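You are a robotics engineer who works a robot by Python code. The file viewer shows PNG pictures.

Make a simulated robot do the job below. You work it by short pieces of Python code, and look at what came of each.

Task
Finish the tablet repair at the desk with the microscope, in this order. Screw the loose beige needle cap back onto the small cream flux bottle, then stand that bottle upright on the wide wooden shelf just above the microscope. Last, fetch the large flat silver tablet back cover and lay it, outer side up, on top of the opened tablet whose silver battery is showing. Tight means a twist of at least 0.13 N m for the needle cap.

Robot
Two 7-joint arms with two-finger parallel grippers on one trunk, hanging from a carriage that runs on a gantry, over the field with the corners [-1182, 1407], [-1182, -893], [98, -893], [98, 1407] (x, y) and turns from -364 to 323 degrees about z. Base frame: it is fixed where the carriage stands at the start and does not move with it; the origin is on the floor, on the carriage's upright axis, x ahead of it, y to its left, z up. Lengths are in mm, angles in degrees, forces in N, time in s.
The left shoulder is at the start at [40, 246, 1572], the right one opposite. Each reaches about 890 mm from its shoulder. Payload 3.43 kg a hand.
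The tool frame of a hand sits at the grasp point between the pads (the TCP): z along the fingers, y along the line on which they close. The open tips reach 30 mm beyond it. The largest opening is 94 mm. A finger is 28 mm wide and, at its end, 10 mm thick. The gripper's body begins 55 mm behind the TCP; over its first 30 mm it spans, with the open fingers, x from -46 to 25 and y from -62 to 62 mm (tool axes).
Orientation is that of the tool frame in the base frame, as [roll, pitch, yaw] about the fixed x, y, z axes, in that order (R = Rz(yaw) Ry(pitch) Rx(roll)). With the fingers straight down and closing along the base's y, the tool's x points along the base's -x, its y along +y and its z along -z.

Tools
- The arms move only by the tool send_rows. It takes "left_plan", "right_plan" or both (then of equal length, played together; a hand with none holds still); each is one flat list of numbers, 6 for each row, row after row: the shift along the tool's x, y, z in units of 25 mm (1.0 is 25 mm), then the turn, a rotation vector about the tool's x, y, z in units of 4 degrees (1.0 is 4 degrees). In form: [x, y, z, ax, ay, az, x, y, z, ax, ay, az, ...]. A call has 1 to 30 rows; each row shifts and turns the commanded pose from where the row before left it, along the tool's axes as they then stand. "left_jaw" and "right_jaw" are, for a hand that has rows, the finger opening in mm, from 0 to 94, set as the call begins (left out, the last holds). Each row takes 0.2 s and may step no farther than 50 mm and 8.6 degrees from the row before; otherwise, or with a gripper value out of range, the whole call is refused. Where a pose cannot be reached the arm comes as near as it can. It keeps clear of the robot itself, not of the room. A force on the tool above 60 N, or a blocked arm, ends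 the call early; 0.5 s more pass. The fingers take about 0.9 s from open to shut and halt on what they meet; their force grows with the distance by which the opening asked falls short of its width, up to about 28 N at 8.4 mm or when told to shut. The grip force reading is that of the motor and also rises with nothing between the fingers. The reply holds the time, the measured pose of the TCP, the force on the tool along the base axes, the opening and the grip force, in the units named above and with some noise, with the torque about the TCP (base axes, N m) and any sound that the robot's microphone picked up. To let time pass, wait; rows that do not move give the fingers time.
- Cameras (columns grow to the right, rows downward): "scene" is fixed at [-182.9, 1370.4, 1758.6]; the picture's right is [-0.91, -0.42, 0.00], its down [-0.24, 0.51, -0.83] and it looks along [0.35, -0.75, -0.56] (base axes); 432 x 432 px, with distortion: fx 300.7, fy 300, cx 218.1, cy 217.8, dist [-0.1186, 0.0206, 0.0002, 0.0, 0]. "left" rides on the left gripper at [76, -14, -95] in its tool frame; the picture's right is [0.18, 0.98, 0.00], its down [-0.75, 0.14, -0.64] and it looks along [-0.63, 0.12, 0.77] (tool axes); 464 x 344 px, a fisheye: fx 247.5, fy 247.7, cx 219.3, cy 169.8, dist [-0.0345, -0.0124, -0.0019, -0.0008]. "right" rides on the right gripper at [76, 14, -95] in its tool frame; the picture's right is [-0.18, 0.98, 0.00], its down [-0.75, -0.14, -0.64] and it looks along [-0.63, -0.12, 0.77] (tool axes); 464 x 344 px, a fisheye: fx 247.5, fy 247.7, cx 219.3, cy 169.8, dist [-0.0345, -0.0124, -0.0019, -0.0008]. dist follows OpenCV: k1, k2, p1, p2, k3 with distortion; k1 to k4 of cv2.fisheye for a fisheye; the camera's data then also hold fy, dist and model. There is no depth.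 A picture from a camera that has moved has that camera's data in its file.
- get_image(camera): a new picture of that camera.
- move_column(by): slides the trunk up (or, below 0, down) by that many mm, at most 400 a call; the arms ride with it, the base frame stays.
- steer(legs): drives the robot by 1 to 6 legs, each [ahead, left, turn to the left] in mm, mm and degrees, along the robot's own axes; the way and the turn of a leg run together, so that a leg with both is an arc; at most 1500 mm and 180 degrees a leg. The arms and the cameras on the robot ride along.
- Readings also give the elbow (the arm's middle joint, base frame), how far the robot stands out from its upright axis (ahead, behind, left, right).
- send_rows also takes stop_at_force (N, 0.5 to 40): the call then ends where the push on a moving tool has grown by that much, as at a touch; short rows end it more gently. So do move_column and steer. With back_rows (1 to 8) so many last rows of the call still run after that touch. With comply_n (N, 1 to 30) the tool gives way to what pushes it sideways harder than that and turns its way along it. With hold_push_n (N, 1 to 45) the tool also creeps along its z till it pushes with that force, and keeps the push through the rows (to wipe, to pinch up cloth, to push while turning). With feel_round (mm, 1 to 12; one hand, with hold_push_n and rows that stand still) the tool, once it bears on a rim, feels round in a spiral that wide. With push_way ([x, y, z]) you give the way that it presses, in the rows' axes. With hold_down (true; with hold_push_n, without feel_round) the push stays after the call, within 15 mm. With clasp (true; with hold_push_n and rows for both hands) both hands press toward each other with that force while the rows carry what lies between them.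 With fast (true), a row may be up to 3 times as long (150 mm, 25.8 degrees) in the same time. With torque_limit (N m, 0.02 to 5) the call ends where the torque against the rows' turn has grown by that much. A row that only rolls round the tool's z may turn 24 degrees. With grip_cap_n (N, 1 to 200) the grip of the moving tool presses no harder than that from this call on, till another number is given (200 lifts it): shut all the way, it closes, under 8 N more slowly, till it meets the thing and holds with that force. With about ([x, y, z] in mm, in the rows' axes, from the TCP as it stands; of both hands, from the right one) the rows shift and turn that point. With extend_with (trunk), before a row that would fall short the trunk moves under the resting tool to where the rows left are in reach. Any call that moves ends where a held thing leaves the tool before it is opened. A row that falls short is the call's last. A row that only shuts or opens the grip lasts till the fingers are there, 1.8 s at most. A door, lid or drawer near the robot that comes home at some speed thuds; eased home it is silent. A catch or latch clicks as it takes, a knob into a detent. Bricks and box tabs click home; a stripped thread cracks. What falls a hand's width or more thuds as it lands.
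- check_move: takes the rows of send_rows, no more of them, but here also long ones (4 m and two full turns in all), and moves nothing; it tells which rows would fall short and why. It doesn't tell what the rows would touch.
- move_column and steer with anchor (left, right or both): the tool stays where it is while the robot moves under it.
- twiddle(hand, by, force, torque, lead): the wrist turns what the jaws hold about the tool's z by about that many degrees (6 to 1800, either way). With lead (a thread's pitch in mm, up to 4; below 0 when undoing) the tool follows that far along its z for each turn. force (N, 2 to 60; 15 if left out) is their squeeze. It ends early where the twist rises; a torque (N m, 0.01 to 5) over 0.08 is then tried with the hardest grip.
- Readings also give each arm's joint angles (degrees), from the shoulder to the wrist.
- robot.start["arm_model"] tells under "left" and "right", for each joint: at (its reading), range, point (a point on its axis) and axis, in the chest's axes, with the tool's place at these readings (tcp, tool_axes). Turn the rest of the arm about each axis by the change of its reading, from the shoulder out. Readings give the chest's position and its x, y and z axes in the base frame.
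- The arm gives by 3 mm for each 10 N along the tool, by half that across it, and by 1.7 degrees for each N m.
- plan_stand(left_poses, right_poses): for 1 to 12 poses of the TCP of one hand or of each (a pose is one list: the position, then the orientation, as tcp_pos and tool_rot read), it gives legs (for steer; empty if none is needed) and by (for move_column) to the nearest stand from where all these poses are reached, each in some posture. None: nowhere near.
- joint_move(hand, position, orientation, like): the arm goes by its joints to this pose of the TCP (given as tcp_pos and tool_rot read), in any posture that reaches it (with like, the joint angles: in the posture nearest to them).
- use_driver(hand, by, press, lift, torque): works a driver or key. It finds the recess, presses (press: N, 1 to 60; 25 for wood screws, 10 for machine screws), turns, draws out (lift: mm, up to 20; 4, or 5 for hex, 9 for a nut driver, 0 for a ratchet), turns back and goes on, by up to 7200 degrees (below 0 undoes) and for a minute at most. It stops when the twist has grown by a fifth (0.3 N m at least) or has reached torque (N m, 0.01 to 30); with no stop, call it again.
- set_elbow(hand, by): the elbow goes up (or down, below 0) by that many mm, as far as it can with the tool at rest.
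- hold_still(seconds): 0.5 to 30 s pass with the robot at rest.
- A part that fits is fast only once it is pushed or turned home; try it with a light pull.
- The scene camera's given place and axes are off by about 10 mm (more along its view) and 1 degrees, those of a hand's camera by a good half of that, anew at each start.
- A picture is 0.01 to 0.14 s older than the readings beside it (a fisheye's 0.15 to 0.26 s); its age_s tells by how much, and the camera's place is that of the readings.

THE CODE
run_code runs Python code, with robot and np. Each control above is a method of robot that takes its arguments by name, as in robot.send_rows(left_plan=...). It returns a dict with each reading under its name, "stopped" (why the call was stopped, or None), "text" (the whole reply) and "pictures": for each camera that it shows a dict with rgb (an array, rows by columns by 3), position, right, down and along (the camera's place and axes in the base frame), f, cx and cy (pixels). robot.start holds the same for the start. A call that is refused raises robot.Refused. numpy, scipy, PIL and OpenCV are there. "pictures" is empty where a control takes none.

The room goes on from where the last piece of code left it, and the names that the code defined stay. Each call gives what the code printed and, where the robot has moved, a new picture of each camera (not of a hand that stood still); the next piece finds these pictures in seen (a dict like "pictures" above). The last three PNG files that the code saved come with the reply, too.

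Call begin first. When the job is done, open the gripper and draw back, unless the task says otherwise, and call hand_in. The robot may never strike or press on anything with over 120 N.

Request:
begin()

```text
The code runs in /workdir/runs/start0.
time: 0.0
left_tcp_pos: [461.1, 45.8, 999.4]
left_tool_rot: [-180.0, 0.0, 179.9]
left_contact_force: [-0.8, 0.0, 0.0]
left_moment: [-0.03, -0.01, -0.01]
left_grip_width: 94.2
left_finger_force: 0.0
left_joint angles: [11.9, -6.3, -25.4, 72.1, 6.6, -85.4, 19.5]
left_elbow: [135.7, 194.5, 1252.6]
right_tcp_pos: [262.7, -579.4, 999.8]
right_tool_rot: [180.0, 0.1, 179.9]
right_contact_force: [-0.9, -1.0, -0.9]
right_moment: [0.02, 0.01, 0.04]
right_grip_width: 93.9
right_finger_force: 0.0
right_joint angles: [-17.2, 65.3, -11.4, 79.9, -56.5, -18.1, 73.1]
right_elbow: [27.7, -551.7, 1422.0]
trunk travel left (down, up): [-725.0, 56.0]
robot x, y, heading: [3.8, -4.9, 0.1]
stands out: [510.0, 94.0, 309.0, 662.0]
chest position: [1.2, 0.2, 1571.8]
chest axes: [[1.0, 0.0, 0.0], [0.0, 1.0, 0.0], [0.0, 0.0, 1.0]]
at 0 s; pictures: scene, right, left
```

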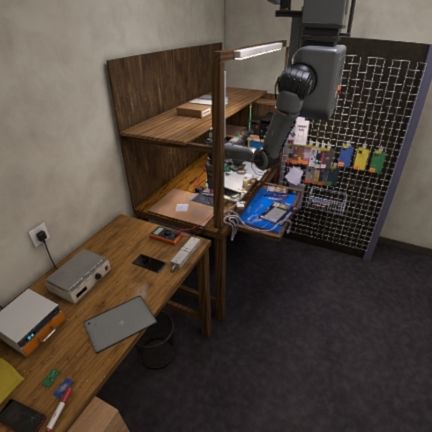

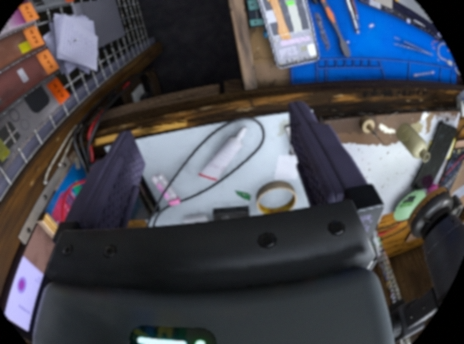

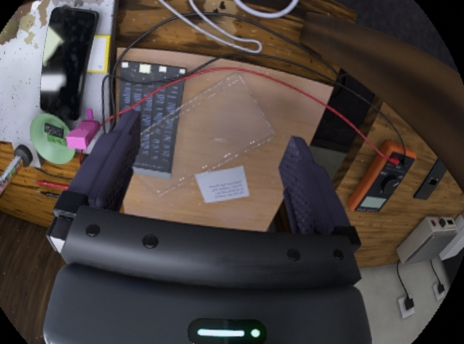

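```python
import numpy as np, cv2
from PIL import Image
print(robot.start.keys())
for k,v in robot.start['pictures'].items():
    print(k,{a:(b if a!='rgb' else b.shape) for a,b in v.items()})
print(robot.start['arm_model'])
def save(p,name,s=3,crop=None):
    im=p['rgb'] if isinstance(p,dict) else p
    if crop: im=im[crop[1]:crop[3],crop[0]:crop[2]]
    im=cv2.resize(np.ascontiguousarray(im),None,fx=s,fy=s,interpolation=cv2.INTER_CUBIC)
    Image.fromarray(im).save(name)
P0=robot.start['pictures']
save(P0['scene'],'a.png',3);save(P0['right'],'b.png',3);save(P0['left'],'c.png',3)
```

```text
dict_keys(['stopped', 'text', 'time', 'left_tcp_pos', 'left_tool_rot', 'left_contact_force', 'left_moment', 'left_grip_width', 'left_finger_force', 'left_joint angles', 'left_elbow', 'right_tcp_pos', 'right_tool_rot', 'right_contact_force', 'right_moment', 'right_grip_width', 'right_finger_force', 'right_joint angles', 'right_elbow', 'trunk travel left (down, up)', 'robot x, y, heading', 'stands out', 'chest position', 'chest axes', 'pictures', 'arm_model'])
scene {'position': array([-182.9, 1370.4, 1758.6]), 'right': array([-0.9076, -0.4197,  0.    ]), 'down': array([-0.2365,  0.5115, -0.8261]), 'along': array([ 0.3467, -0.7498, -0.5635]), 'f': 300.7, 'cx': 218.1, 'cy': 217.8, 'fy': 300.0, 'dist': array([-0.1186,  0.0206,  0.0002,  0.    ,  0.    ]), 'model': 'radial', 'age_s': 0.107, 'rgb': (432, 432, 3)}
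right {'position': array([ 187.9, -563.6, 1095.9]), 'right': array([ 1.845e-01,  9.828e-01, -1.000e-04]), 'down': array([ 0.7547, -0.1416,  0.6407]), 'along': array([ 0.6297, -0.1182, -0.7678]), 'f': 247.5, 'cx': 219.3, 'cy': 169.8, 'fy': 247.7, 'dist': array([-0.0345, -0.0124, -0.0019, -0.0008]), 'model': 'fisheye', 'age_s': 0.19, 'rgb': (344, 464, 3)}
left {'position': array([ 384.8,   32. , 1095.4]), 'right': array([-1.849e-01,  9.827e-01, -3.000e-04]), 'down': array([0.7528, 0.1419, 0.6428]), 'along': array([ 0.6319,  0.1187, -0.766 ]), 'f': 247.5, 'cx': 219.3, 'cy': 169.8, 'fy': 247.7, 'dist': array([-0.0345, -0.0124, -0.0019, -0.0008]), 'model': 'fisheye', 'age_s': 0.181, 'rgb': (344, 464, 3)}
{'left': {'at': [11.86, -6.31, -25.36, 72.07, 6.57, -85.44, 19.53], 'range': [[-66.0, 170.0], [-23.0, 147.0], [-147.0, 147.0], [2.0, 144.0], [-84.0, 84.0], [-115.0, 115.0], [-172.0, 172.0]], 'point': [[40.0, 173.2, 0.0], [40.0, 246.2, 0.0], [60.8, 235.0, -98.8], [136.6, 195.6, -322.3], [387.6, 72.2, -375.8], [461.0, 46.2, -382.0], [461.0, 46.2, -437.0]], 'axis': [[0.0, -1.0, 0.0], [0.9786, 0.0, 0.2056], [-0.2043, 0.1099, 0.9727], [-0.4396, -0.8981, 0.0091], [0.0749, -0.0265, 0.9968], [-0.3343, -0.9425, 0.0], [0.0, 0.0, 1.0]], 'slides': [False, False, False, False, False, False, False], 'tcp': [461.0, 46.2, -572.0], 'tool_axes': [[-1.0, 0.0, 0.0], [0.0, 1.0, 0.0], [0.0, 0.0, -1.0]]}, 'right': {'at': [-17.23, 65.34, -11.42, 79.91, -56.48, -18.15, 73.09], 'range': [[-66.0, 170.0], [-23.0, 147.0], [-147.0, 147.0], [2.0, 144.0], [-84.0, 84.0], [-115.0, 115.0], [-172.0, 172.0]], 'point': [[40.0, -173.2, 0.0], [40.0, -246.2, 0.0], [27.4, -338.5, -40.5], [25.7, -551.5, -149.5], [257.0, -602.0, -307.7], [264.1, -578.7, -382.0], [264.1, -578.7, -437.0]], 'axis': [[0.0, -1.0, 0.0], [-0.9551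, 0.0, 0.2962], [-0.1236, -0.9088, -0.3985], [0.4529, -0.409, 0.7922], [-0.2764, -0.9092, -0.3114], [0.9568, -0.2909, -0.0001], [-0.0001, -0.0001, -1.0]], 'slides': [False, False, False, False, False, False, False], 'tcp': [264.1, -578.7, -572.0], 'tool_axes': [[-1.0, 0.0, 0.0001], [0.0, 1.0, -0.0001], [-0.0001, -0.0001, -1.0]]}}
at 0 s; pictures: a.png, b.png, c.png
```

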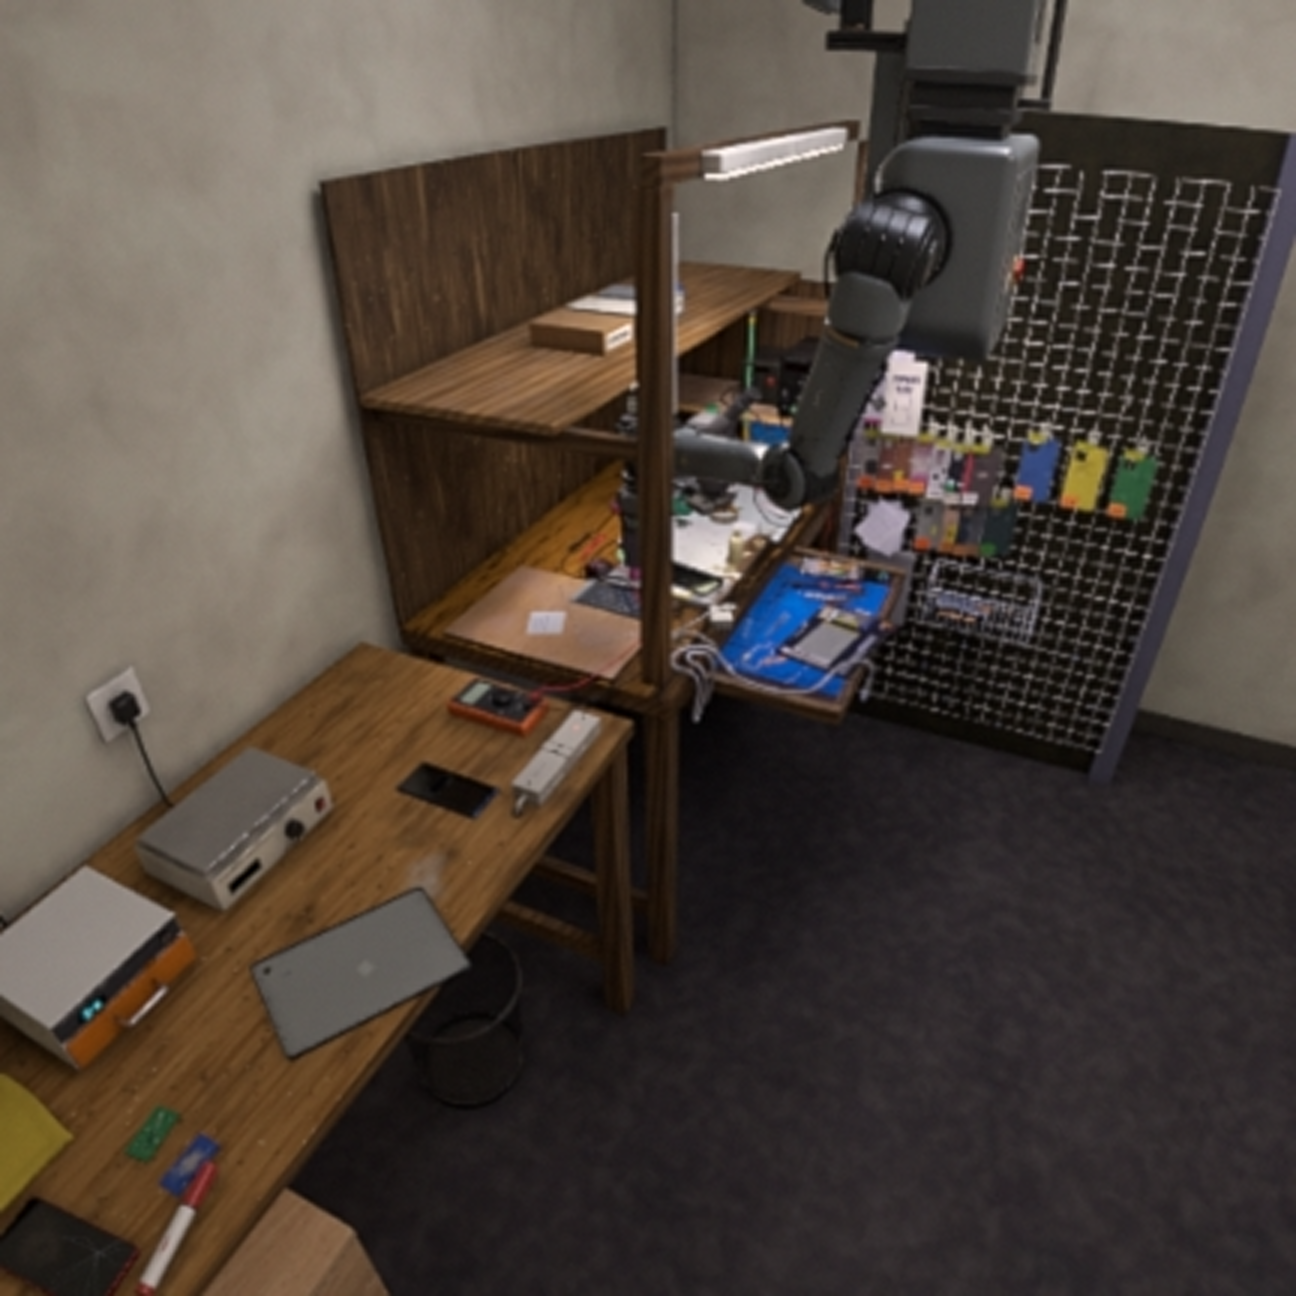

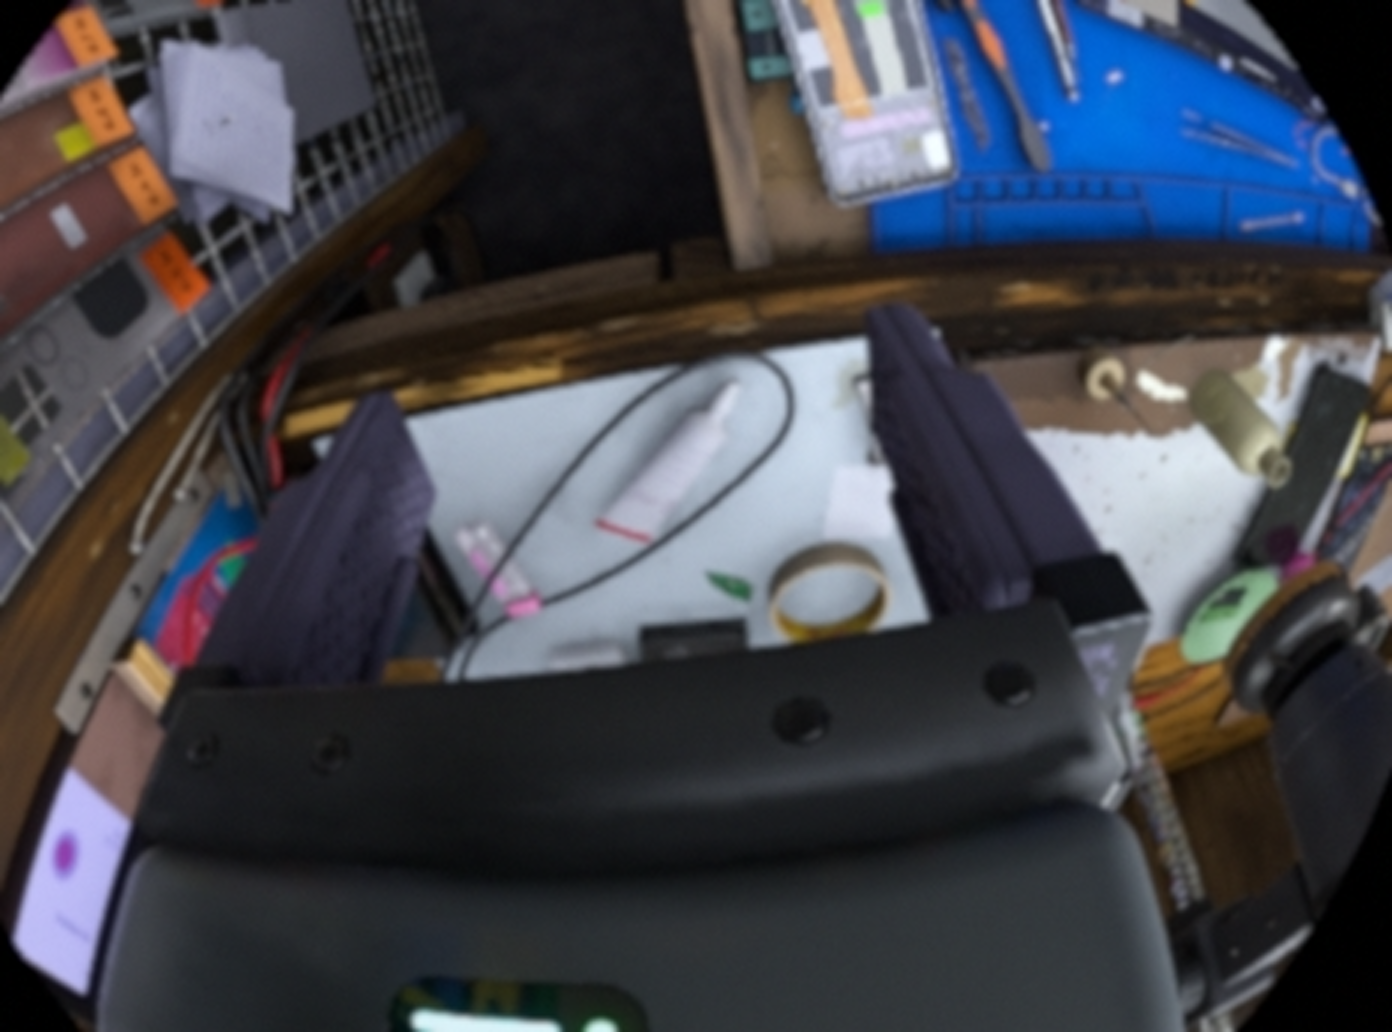

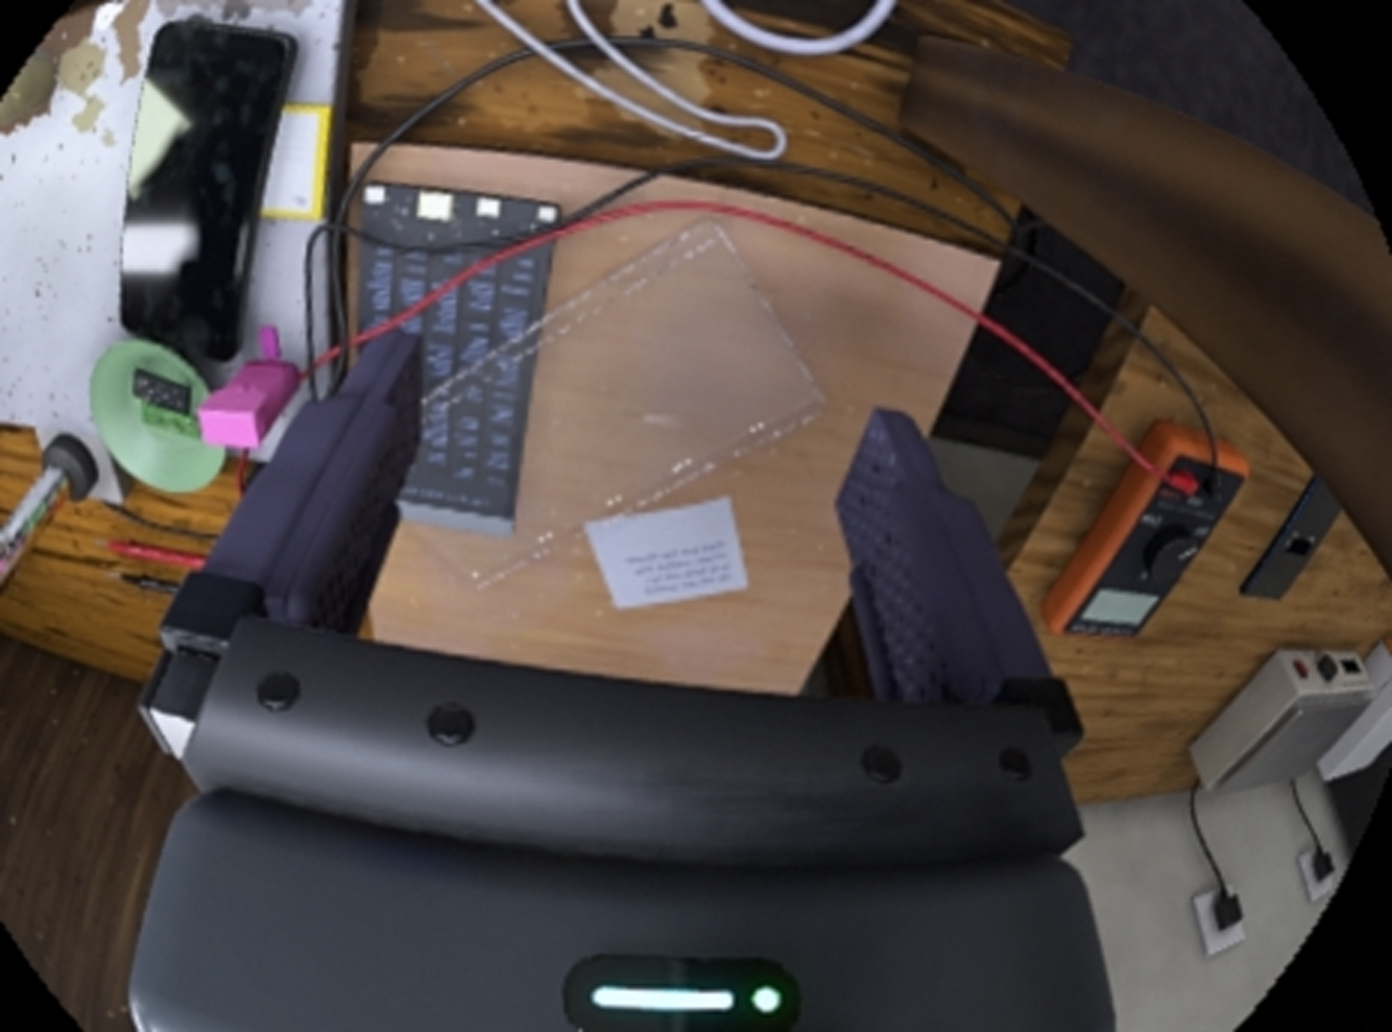

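```python
from scipy.spatial.transform import Rotation as Rot
np.set_printoptions(precision=1,suppress=True,linewidth=160)
def Kmat(p): return np.array([[p['f'],0,p['cx']],[0,p['fy'],p['cy']],[0,0,1.]])
def Rc(p): return np.array([p['right'],p['down'],p['along']]).T
def ray(p,u,v):
    pt=np.array([[[u,v]]],float)
    if p['model']=='fisheye':
        x=(u-p['cx'])/p['f']; y=(v-p['cy'])/p['fy']; td=np.hypot(x,y); k=p['dist']; t=td
        for i in range(30):
            f=t*(1+k[0]*t**2+k[1]*t**4+k[2]*t**6+k[3]*t**8)-td
            df=1+3*k[0]*t**2+5*k[1]*t**4+7*k[2]*t**6+9*k[3]*t**8
            t-=f/df
        d=np.array([np.sin(t)*x/max(td,1e-9),np.sin(t)*y/max(td,1e-9),np.cos(t)])
    else:
        n=cv2.undistortPointsIter(pt,Kmat(p),np.array(p['dist'],float),None,None,(3,50,1e-9))[0,0]
        d=np.array([n[0],n[1],1.])
    d=Rc(p)@d
    return np.array(p['position'],float),d/np.linalg.norm(d)
def proj(p,X):
    X=np.atleast_2d(np.array(X,float)); c=(X-p['position'])@Rc(p)
    k=p['dist']
    if p['model']=='fisheye':
        r=np.hypot(c[:,0],c[:,1]); t=np.arctan2(r,c[:,2])
        td=t*(1+k[0]*t**2+k[1]*t**4+k[2]*t**6+k[3]*t**8)
        x=c[:,0]/np.maximum(r,1e-9)*td; y=c[:,1]/np.maximum(r,1e-9)*td
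    else:
        x=c[:,0]/c[:,2]; y=c[:,1]/c[:,2]; r2=x*x+y*y; g=1+k[0]*r2+k[1]*r2**2+k[4]*r2**3
        x,y=x*g+2*k[2]*x*y+k[3]*(r2+2*x*x), y*g+k[2]*(r2+2*y*y)+2*k[3]*x*y
    return np.stack([x*p['f']+p['cx'],y*p['fy']+p['cy']],1).squeeze()
def onz(p,u,v,z):
    o,d=ray(p,u,v); return o+d*(z-o[2])/d[2]
def onplane(p,u,v,ax,val):
    o,d=ray(p,u,v); return o+d*(val-o[ax])/d[ax]
def tri(*obs):
    A=np.zeros((3,3));b=np.zeros(3);R=[]
    for p,u,v in obs:
        o,d=ray(p,u,v);M=np.eye(3)-np.outer(d,d);A+=M;b+=M@o;R.append((o,M))
    X=np.linalg.solve(A,b)
    return X,np.array([np.linalg.norm(M@(X-o)) for o,M in R])
def s3(u,v,s=3,c=(0,0)): return ((u+.5)/s-.5+c[0],(v+.5)/s-.5+c[1])
S,R0,L0=P0['scene'],P0['right'],P0['left']
print('note',tri((S,*s3(546,622)),(L0,*s3(668,553))))
print('multimeter knob',tri((S,*s3(503,700)),(L0,*s3(1172,550))))
print('board corner',tri((S,*s3(612,678)),(L0,*s3(1000,262))))
print('bottle base',tri((S,*s3(735,565)),(R0,*s3(1215,400))))
print('bottle top',tri((S,*s3(737,531)),(R0,*s3(1275,468))))
print('green',tri((L0,*s3(160,392)),(R0,*s3(1228,605))))
print('pink',tri((L0,*s3(230,425)),(R0,*s3(1298,565))))
save(S,'a.png',8,(180,80,320,250))
```

```text
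note (array([650.8,  87.2, 804.9]), array([1.5, 1.5]))
multimeter knob (array([566.6, 373.8, 836.6]), array([4.4, 4.4]))
board corner (array([451.2, 198.2, 801.8]), array([5.4, 5.4]))
bottle base (array([ 394.5, -286.8,  809.7]), array([5., 5.]))
bottle top (array([ 392.2, -295.8,  884.4]), array([1.4, 1.4]))
green (array([ 589.1, -198.6,  812.9]), array([2.1, 2.1]))
pink (array([ 571.6, -132.8,  828.6]), array([15.1, 15.1]))
at 0 s; pictures: a.png
```

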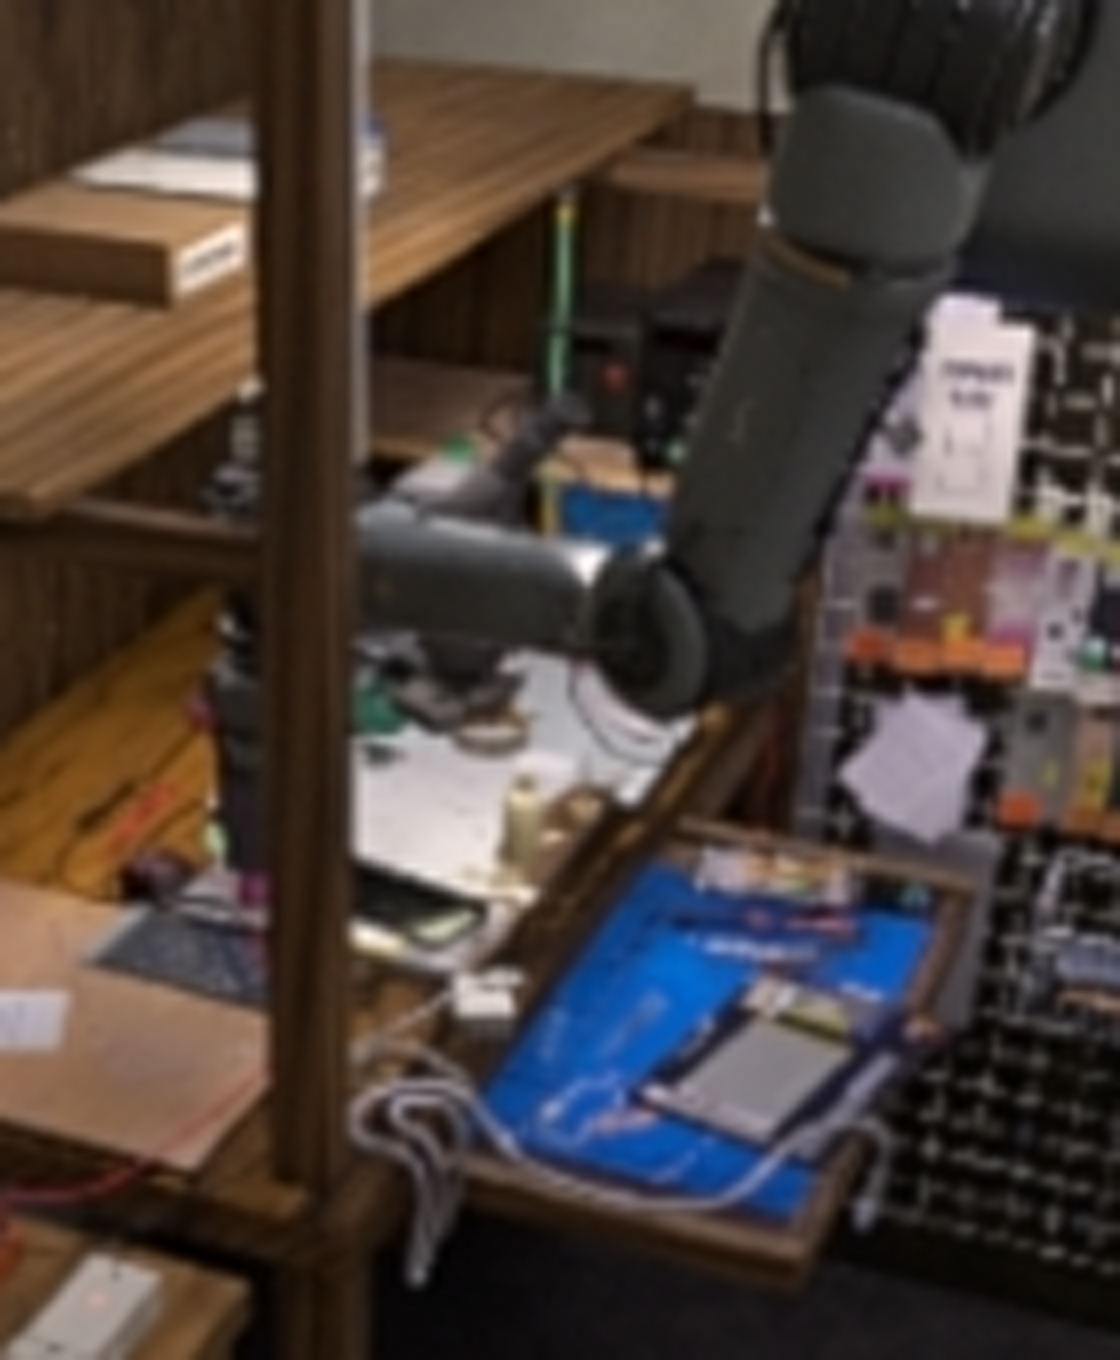

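```python
pb=onz(S,*s3(655,682),800);print('post base',pb)
print('post base L',onz(L0,*s3(905,125),800),onz(L0,*s3(920,40),800))
print('post top',onplane(S,*s3(655,160),1,pb[1]),onplane(S,*s3(655,160),0,pb[0]))
print('far post top',onplane(S,*s3(858,125),0,pb[0]))
print('desk back corner',onz(S,*s3(405,635),800))
print('shelf back corner',onplane(S,*s3(365,402),1,pb[1]))
c=onplane(S,*s3(555,432),1,pb[1]);print('shelf front corner',c)
print('shelf far front',onz(S,*s3(800,272),c[2]))
for n,(u,v) in dict(box1=(603,352),box2=(532,345),box3=(640,340),paper=(683,305),paper2=(570,305)).items(): print(n,onz(S,*s3(u,v),c[2]))
print('back top',onplane(S,*s3(323,182),1,pb[1]))
for n,(u,v) in dict(c1=(252,968),c2=(422,887),c3=(470,965),c4=(291,1058),tc=(632,720),te=(215,1290)).items(): print(n,onz(S,*s3(u,v),800))
for n,(u,v) in dict(t1=(838,715),t2=(905,570),t3=(795,548),t4=(715,690)).items(): print(n,onz(S,*s3(u,v),720))
print('grid',onz(S,*s3(1100,780),0),onz(S,*s3(860,715),0))
```

```text
post base [370.2 175.5 800. ]
post base L [410.9 137.8 800. ] [372.6 134.  800. ]
post top [ 370.   175.5 1652.6] [ 370.2  175.2 1652.6]
far post top [ 370.2 -942.4 1653.6]
desk back corner [882.  239.8 800. ]
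shelf back corner [ 940.7  175.5 1244. ]
shelf front corner [ 547.5  175.5 1244.1]
shelf far front [  576.9 -1263.8  1244.1]
box1 [ 694.3 -271.  1244.1]
box2 [ 857.6 -259.6 1244.1]
box3 [ 665.6 -386.7 1244.1]
paper [ 712.1 -727.1 1244.1]
paper2 [ 965.7 -613.8 1244.1]
back top [ 956.5  175.5 1611.6]
c1 [575.9 960.1 800. ]
c2 [459.6 749.9 800. ]
c3 [326.1 829.5 800. ]
c4 [ 441.3 1035.   800. ]
tc [359.5 292.1 800. ]
te [ 334.5 1267.9  800. ]
t1 [ 61.7  27.9 720. ]
t2 [  63.9 -589.5  720. ]
t3 [ 338.4 -584.2  720. ]
t4 [300.1  51.1 720. ]
grid [-567.7 -922.3   -0. ] [ 167.3 -931.9    0. ]
at 0 s; pictures: none, as the robot has not moved
```

```python
ST=dict(robot.start)
def upd(r):
    for k,v in r.items():
        if k!='pictures': ST[k]=v
    return r
def rpy2R(r): return Rot.from_euler('xyz',r,degrees=True).as_matrix()
def R2rpy(R): return Rot.from_matrix(R).as_euler('xyz',degrees=True)
def pose(h): return np.array(ST[h+'_tcp_pos'],float),rpy2R(ST[h+'_tool_rot'])
def RZ(a): return Rot.from_euler('z',a,degrees=True).as_matrix()
def RY(a): return Rot.from_euler('y',a,degrees=True).as_matrix()
def RX(a): return Rot.from_euler('x',a,degrees=True).as_matrix()
DOWN=np.diag([-1.,1,-1])
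def axes(z,x):
    z=np.array(z,float);z/=np.linalg.norm(z);x=np.array(x,float);x=x-z*(x@z);x/=np.linalg.norm(x)
    return np.array([x,np.cross(z,x),z]).T
def mkrows(p0,R0_,p1,R1,step=30,astep=6,n=None):
    p1=np.array(p1,float); rv=Rot.from_matrix(R0_.T@R1).as_rotvec()
    if n is None: n=max(1,int(np.ceil(np.linalg.norm(p1-p0)/step)),int(np.ceil(np.degrees(np.linalg.norm(rv))/astep)))
    rows=[];R=R0_;dR=Rot.from_rotvec(rv/n).as_matrix()
    for i in range(n):
        rows.append(list(R.T@((p1-p0)/n)/25)+list(np.degrees(rv/n)/4)); R=R@dR
    return rows
def flat(rows): return [float(x) for r in rows for x in r]
def show(r=None,hs=('left','right')):
    if r is not None: print('t',r.get('time'),'stopped:',r.get('stopped'))
    for h in hs:
        print(' ',h,ST[h+'_tcp_pos'],ST[h+'_tool_rot'],'F',ST[h+'_contact_force'],'M',ST[h+'_moment'],'w',ST[h+'_grip_width'],'ff',ST[h+'_finger_force'],'\n     q',ST[h+'_joint angles'],'elb',ST[h+'_elbow'])
    print('  base',ST['robot x, y, heading'],'chest',ST['chest position'])
def go(h,p=None,R=None,d=None,jaw=None,step=30,astep=6,quiet=False,**kw):
    p0,R0_=pose(h)
    if p is None: p=p0+(np.array(d,float) if d is not None else 0)
    if R is None: R=R0_
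    rows=mkrows(p0,R0_,p,R,step,astep)
    for i in range(0,len(rows),30):
        a={h+'_plan':flat(rows[i:i+30])}
        if jaw is not None: a[h+'_jaw']=jaw
        r=upd(robot.send_rows(**a,**kw))
        if r['stopped']: break
    if not quiet: show(r,(h,))
    return r
def chk(h,*wps):
    p0,R0_=pose(h);rows=[]
    for p,R in wps:
        rows+=mkrows(p0,R0_,p,R,80,15);p0,R0_=np.array(p,float),R
    r=robot.check_move(**{h+'_plan':flat(rows)});print(r['text']);return r
def pic(c):
    r=robot.get_image(camera=c);return r['pictures'][c]
PICS={'S0':S,'R0':R0,'L0':L0}
r=upd(robot.steer(legs=[[-250,0,0]]));print(r['text']);print(r['pictures'].keys())
```

```text
time: 2.1
left_tcp_pos: [210.1, 46.3, 999.8]
left_tool_rot: [-180.0, 0.0, 179.9]
left_contact_force: [0.2, 0.4, -0.2]
left_moment: [-0.02, 0.05, -0.01]
left_grip_width: 94.2
left_finger_force: 0.1
left_joint angles: [11.9, -6.3, -25.4, 72.1, 6.6, -85.4, 19.5]
left_elbow: [-116.0, 198.0, 1252.5]
right_tcp_pos: [13.7, -578.0, 999.7]
right_tool_rot: [180.0, 0.1, 179.9]
right_contact_force: [1.5, -0.1, 0.1]
right_moment: [0.03, 0.0, -0.03]
right_grip_width: 93.9
right_finger_force: 0.0
right_joint angles: [-17.2, 65.3, -11.4, 79.9, -56.5, -18.1, 73.1]
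right_elbow: [-226.3, -551.2, 1424.0]
trunk travel left (down, up): [-725.0, 56.0]
robot x, y, heading: [-249.7, -2.2, 0.2]
stands out: [510.0, 94.0, 309.0, 662.0]
chest position: [-250.7, -1.2, 1572.8]
chest axes: [[1.0, -0.0001, -0.0001], [0.0001, 1.0, 0.0], [0.0001, 0.0, 1.0]]
dict_keys([])
at 2 s; pictures: scene, right, left
```

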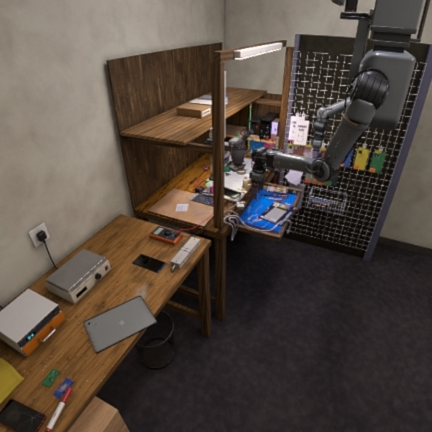

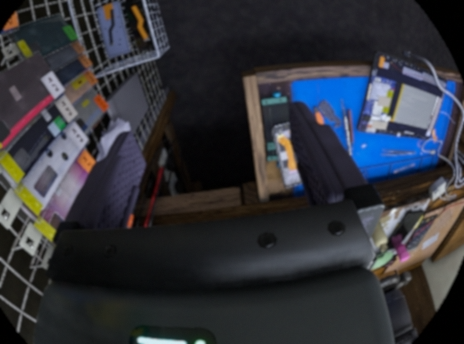

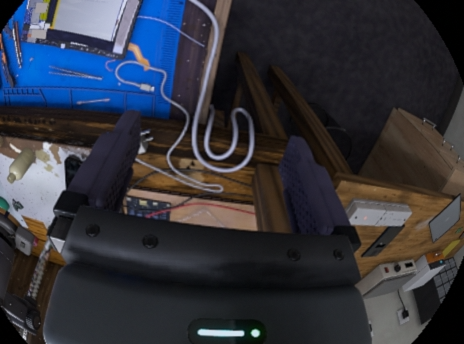

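```python
PICS['S1'],PICS['R1'],PICS['L1']=seen['scene'],seen['right'],seen['left']
chk('right',([130,-450,1080],RY(-25)@DOWN))
chk('left',([200,-80,1080],RZ(-25)@RY(-25)@DOWN))
```

```text
every row is in reach
every row is in reach
at 2 s; pictures: scene
```

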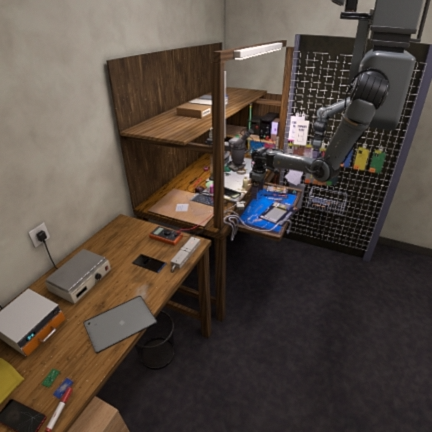

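```python
go('right',[130,-450,1080],RY(-35)@DOWN)
go('left',[200,-80,1080],RZ(-25)@RY(-35)@DOWN)
PICS['R2']=pic('right');PICS['L2']=pic('left')
def saveR(p,name,s=3,crop=None):
    save(p,name,s,crop)
save(PICS['R2'],'a.png',3);save(PICS['L2'],'b.png',3)
```

```text
t 3.9 stopped: None
  right [128.9, -450.9, 1080.0] [-179.8, 34.9, -179.9] F [0.2, -0.5, -0.1] M [-0.01, 0.0, 0.0] w 93.9 ff 0.0 
     q [-33.4, 60.5, -0.7, 108.9, -20.7, -28.5, 68.9] elb [-275.0, -540.6, 1416.0]
  base [-250.2, -2.2, 0.2] chest [-251.1, -1.3, 1572.8]
t 6.0 stopped: None
  left [198.7, -79.6, 1080.4] [-179.7, 35.1, 155.4] F [0.2, 0.3, 1.3] M [0.0, 0.01, 0.01] w 94.2 ff 0.0 
     q [11.3, 4.3, -54.7, 90.2, 13.3, -62.4, 19.0] elb [-127.6, 246.3, 1242.2]
  base [-250.2, -2.2, 0.2] chest [-251.1, -1.2, 1572.8]
at 6 s; pictures: scene, right, left, a.png, b.png
```

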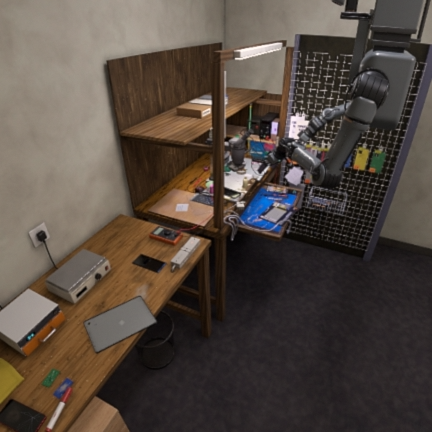

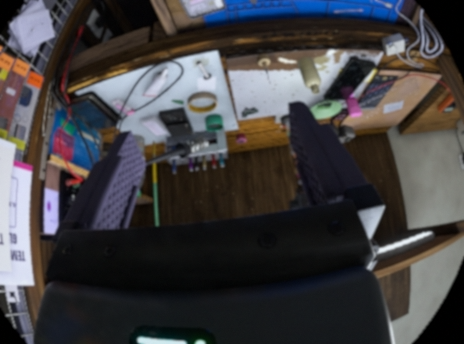

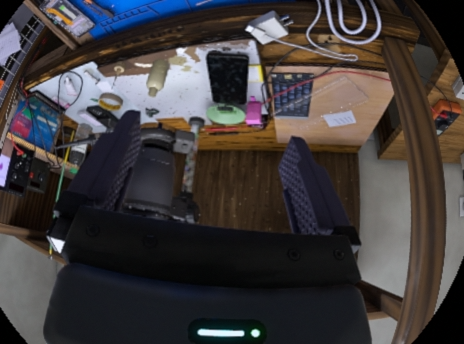

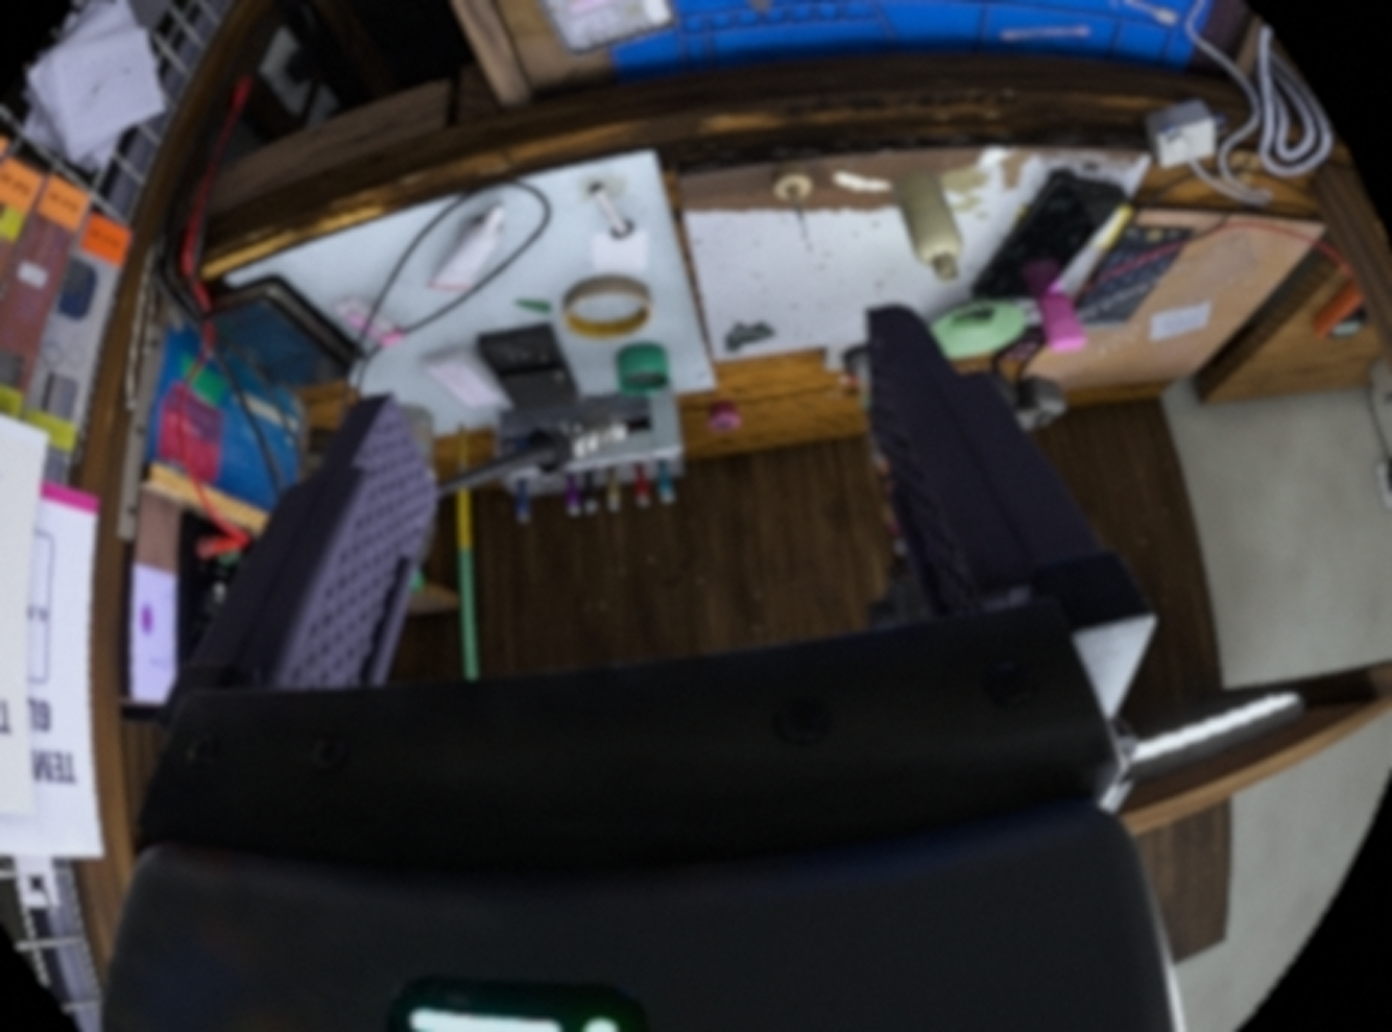

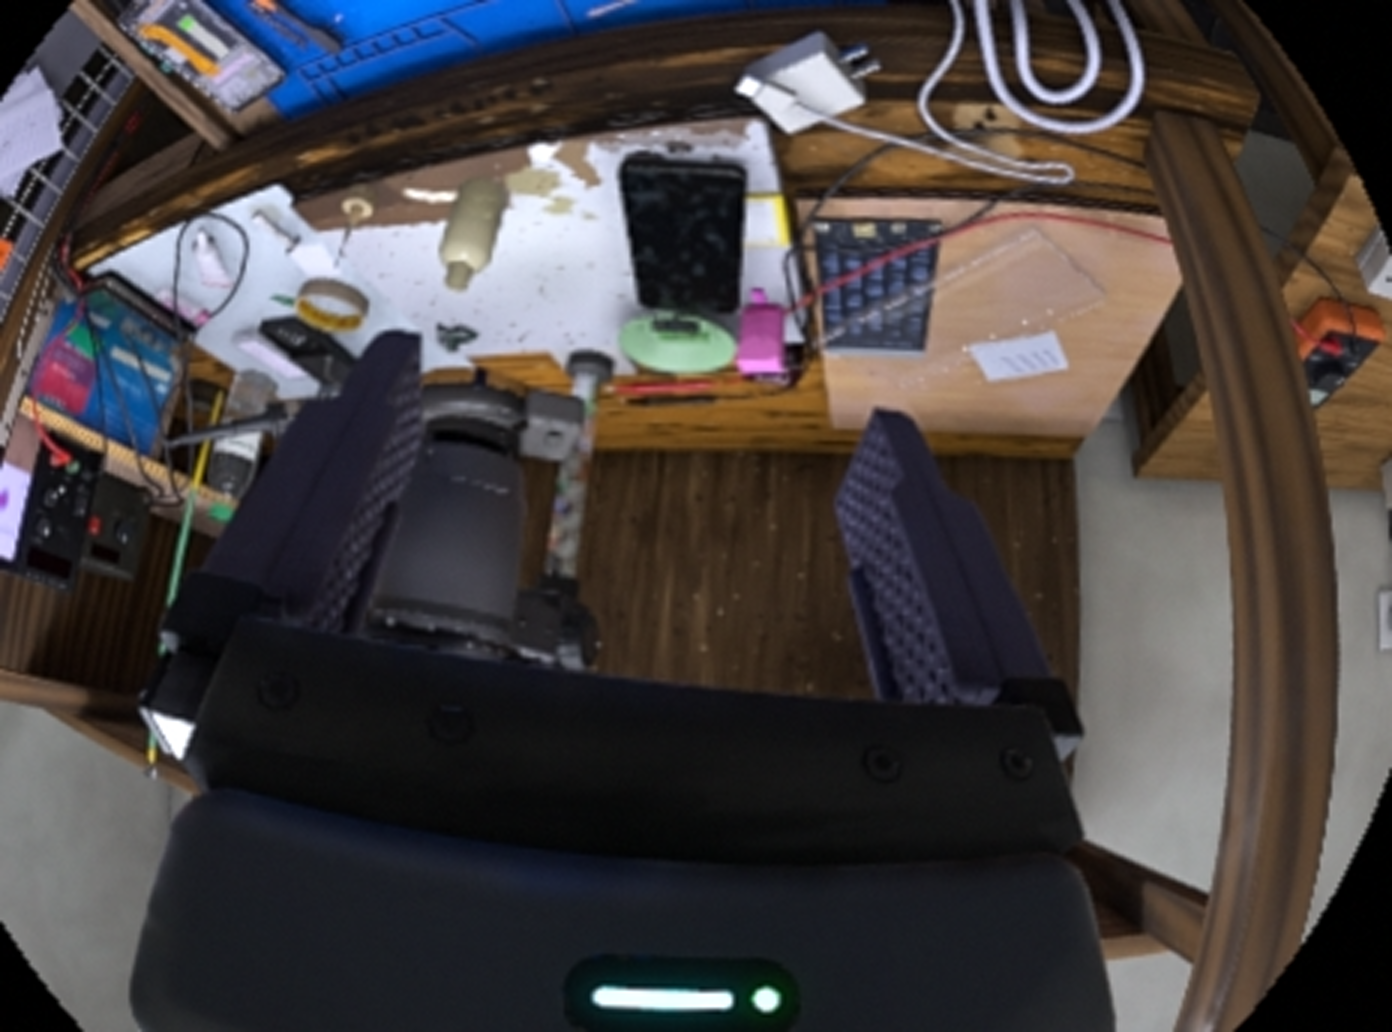

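```python
R2,L2=PICS['R2'],PICS['L2']
print('cap',tri((R2,*s3(793,187)),(L2,*s3(357,208)),(R0,*s3(1106,378))))
print('needle tip',tri((R2,*s3(808,247)),(L2,*s3(338,265)),(R0,*s3(1150,432))))
print('bottle top',tri((R2,*s3(947,270)),(L2,*s3(457,280)),(R0,*s3(1277,468))))
print('white spot',tri((R2,*s3(992,160)),(L2,*s3(543,153)),(R0,*s3(1276,350))))
print('dark thing',tri((R2,*s3(748,335)),(L2,*s3(455,336))))
print('mat corner',tri((R2,*s3(655,152)),(L2,*s3(278,184))))
print('note',tri((R2,*s3(1180,321)),(L2,*s3(1020,357)),(L0,*s3(668,553))))
print('charger',tri((R2,*s3(1185,145)),(L2,*s3(805,90))))
print('pole base',tri((L2,*s3(590,368)),(L0,*s3(68,466))))
print('tape',tri((R2,*s3(607,310)),(L2,*s3(332,308)),(R0,*s3(828,598))))
print('post',tri((L2,*s3(1147,160)),(L0,*s3(903,128))),tri((L2,*s3(1155,113)),(L0,*s3(918,42))))
save(R2,'a.png',10,(240,35,350,115));save(L2,'b.png',10,(90,35,200,115));save(seen['scene'],'c.png',10,(205,100,305,200))
```

```text
cap (array([ 375.6, -375.7,  820.4]), array([0.6, 3.8, 3.3]))
needle tip (array([ 377.1, -375.5,  866.7]), array([0.9, 4.6, 4.3]))
bottle top (array([ 398.5, -287.7,  880.4]), array([1.2, 3.8, 3. ]))
white spot (array([ 374.9, -234.9,  808.6]), array([1.9, 3.1, 3.5]))
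dark thing (array([ 581.2, -412.7,  812.1]), array([1., 1.]))
mat corner (array([ 358.8, -456.8,  789.6]), array([1.4, 1.4]))
note (array([655.1,  84.8, 803.8]), array([0.4, 2.9, 3. ]))
charger (array([352.2, -74.4, 807.3]), array([0.6, 0.6]))
pole base (array([ 657.5, -305.5,  810.1]), array([4.4, 4.4]))
tape (array([ 520. , -522.6,  800.2]), array([0.3, 3. , 3.3]))
post (array([413.8, 139.9, 788.6]), array([1.5, 1.5])) (array([373.5, 137. , 785.7]), array([1.2, 1.2]))
at 6 s; pictures: a.png, b.png, c.png
```

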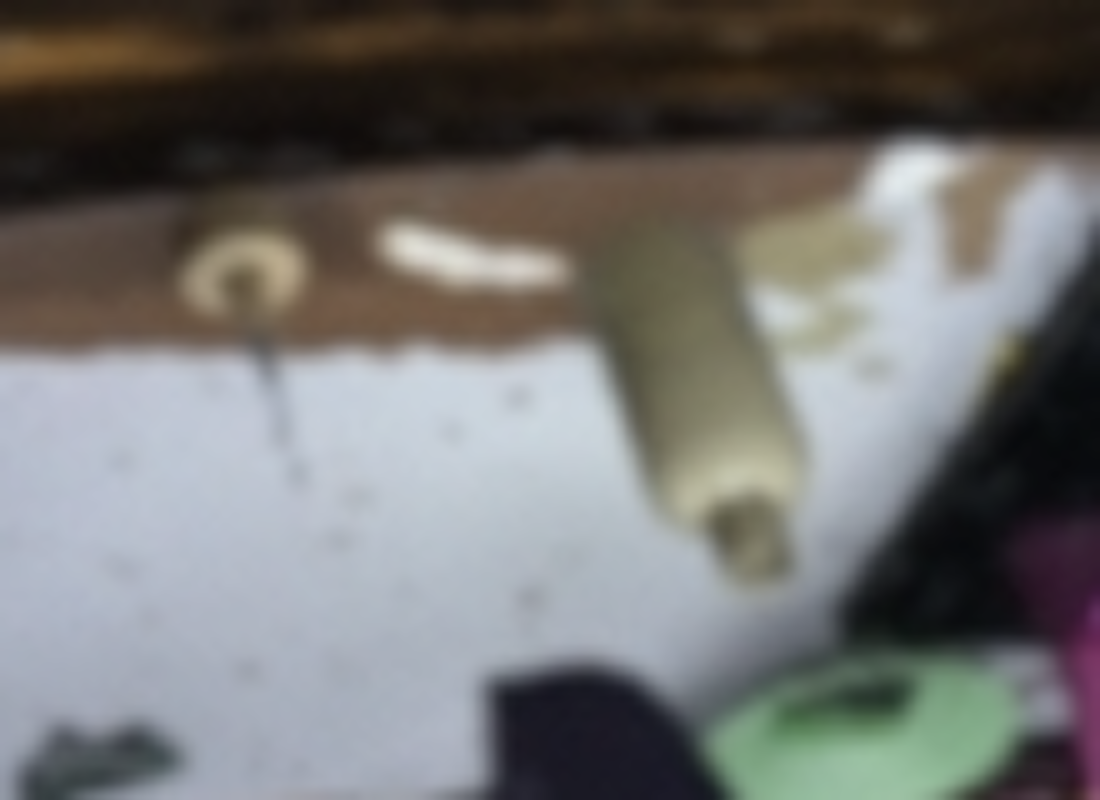

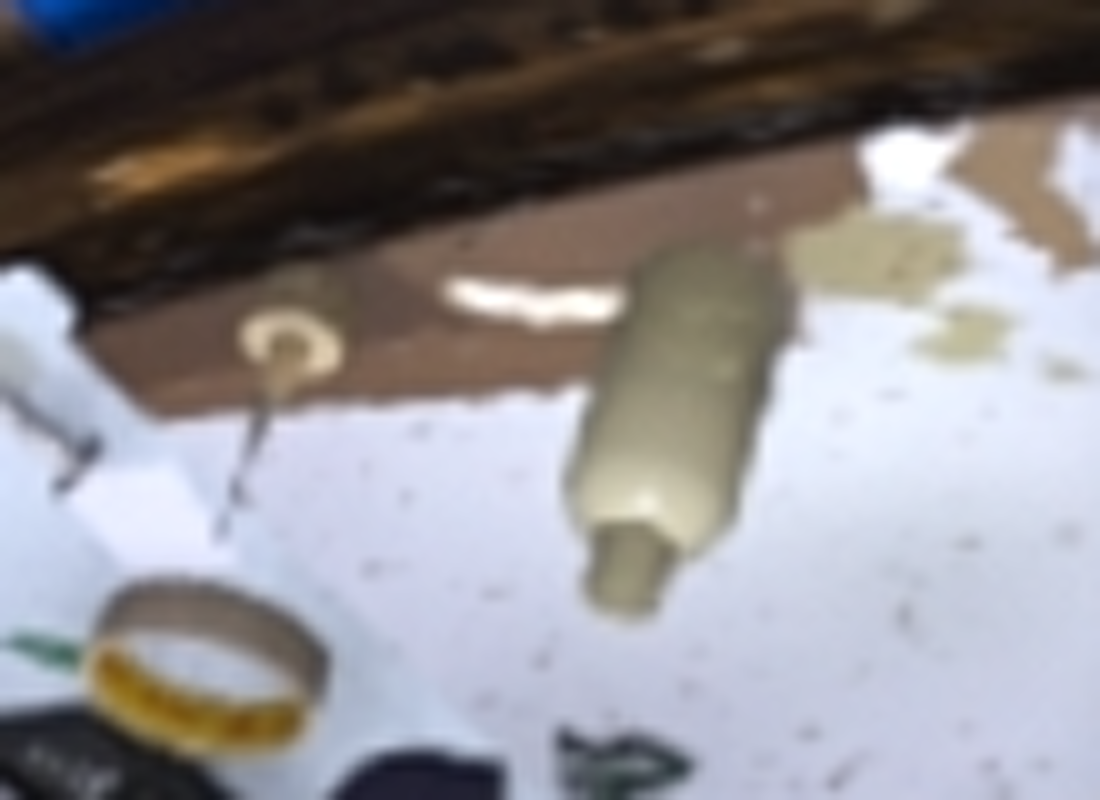

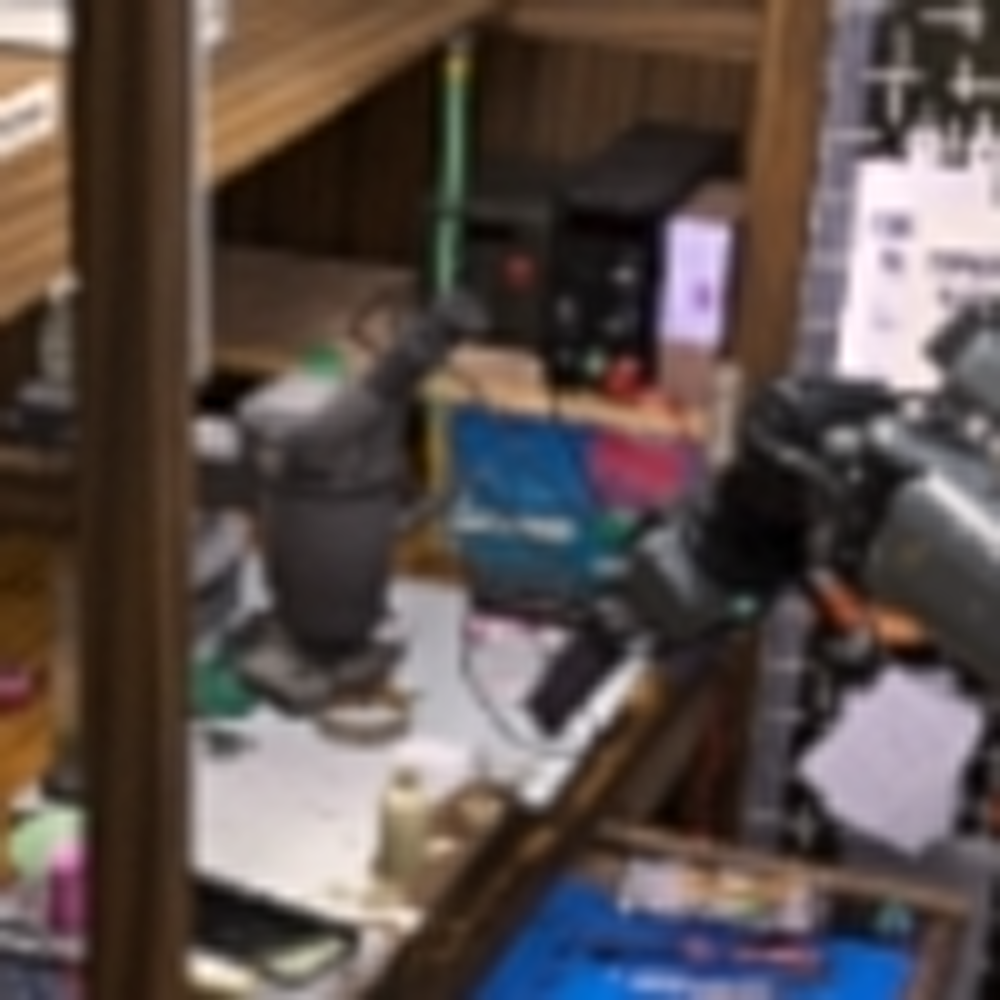

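```python
go('left',[170,-60,1330],RZ(-30)@RY(-35)@DOWN)
go('right',[130,-450,1330],RZ(15)@RY(-35)@DOWN)
PICS['R3']=pic('right');PICS['L3']=pic('left')
save(PICS['R3'],'a.png',3);save(PICS['L3'],'b.png',3)
```

```text
t 8.3 stopped: None
  left [170.9, -61.6, 1330.0] [179.7, 35.2, 149.7] F [-0.3, 0.2, 0.5] M [-0.04, 0.0, -0.03] w 94.2 ff 0.0 
     q [18.8, 0.3, -48.3, 122.3, 10.1, -101.7, 11.5] elb [-82.1, 224.8, 1258.1]
  base [-250.2, -2.2, 0.2] chest [-251.1, -1.2, 1572.8]
t 10.7 stopped: None
  right [130.0, -449.0, 1329.4] [-179.9, 34.8, -165.1] F [-1.2, 0.2, -1.0] M [-0.01, 0.03, -0.03] w 93.9 ff 0.0 
     q [-45.6, 65.8, 54.8, 129.6, -70.5, -11.3, 90.9] elb [-281.0, -567.3, 1478.1]
  base [-250.2, -2.2, 0.2] chest [-251.7, -0.1, 1571.5]
at 11 s; pictures: scene, right, left, a.png, b.png
```

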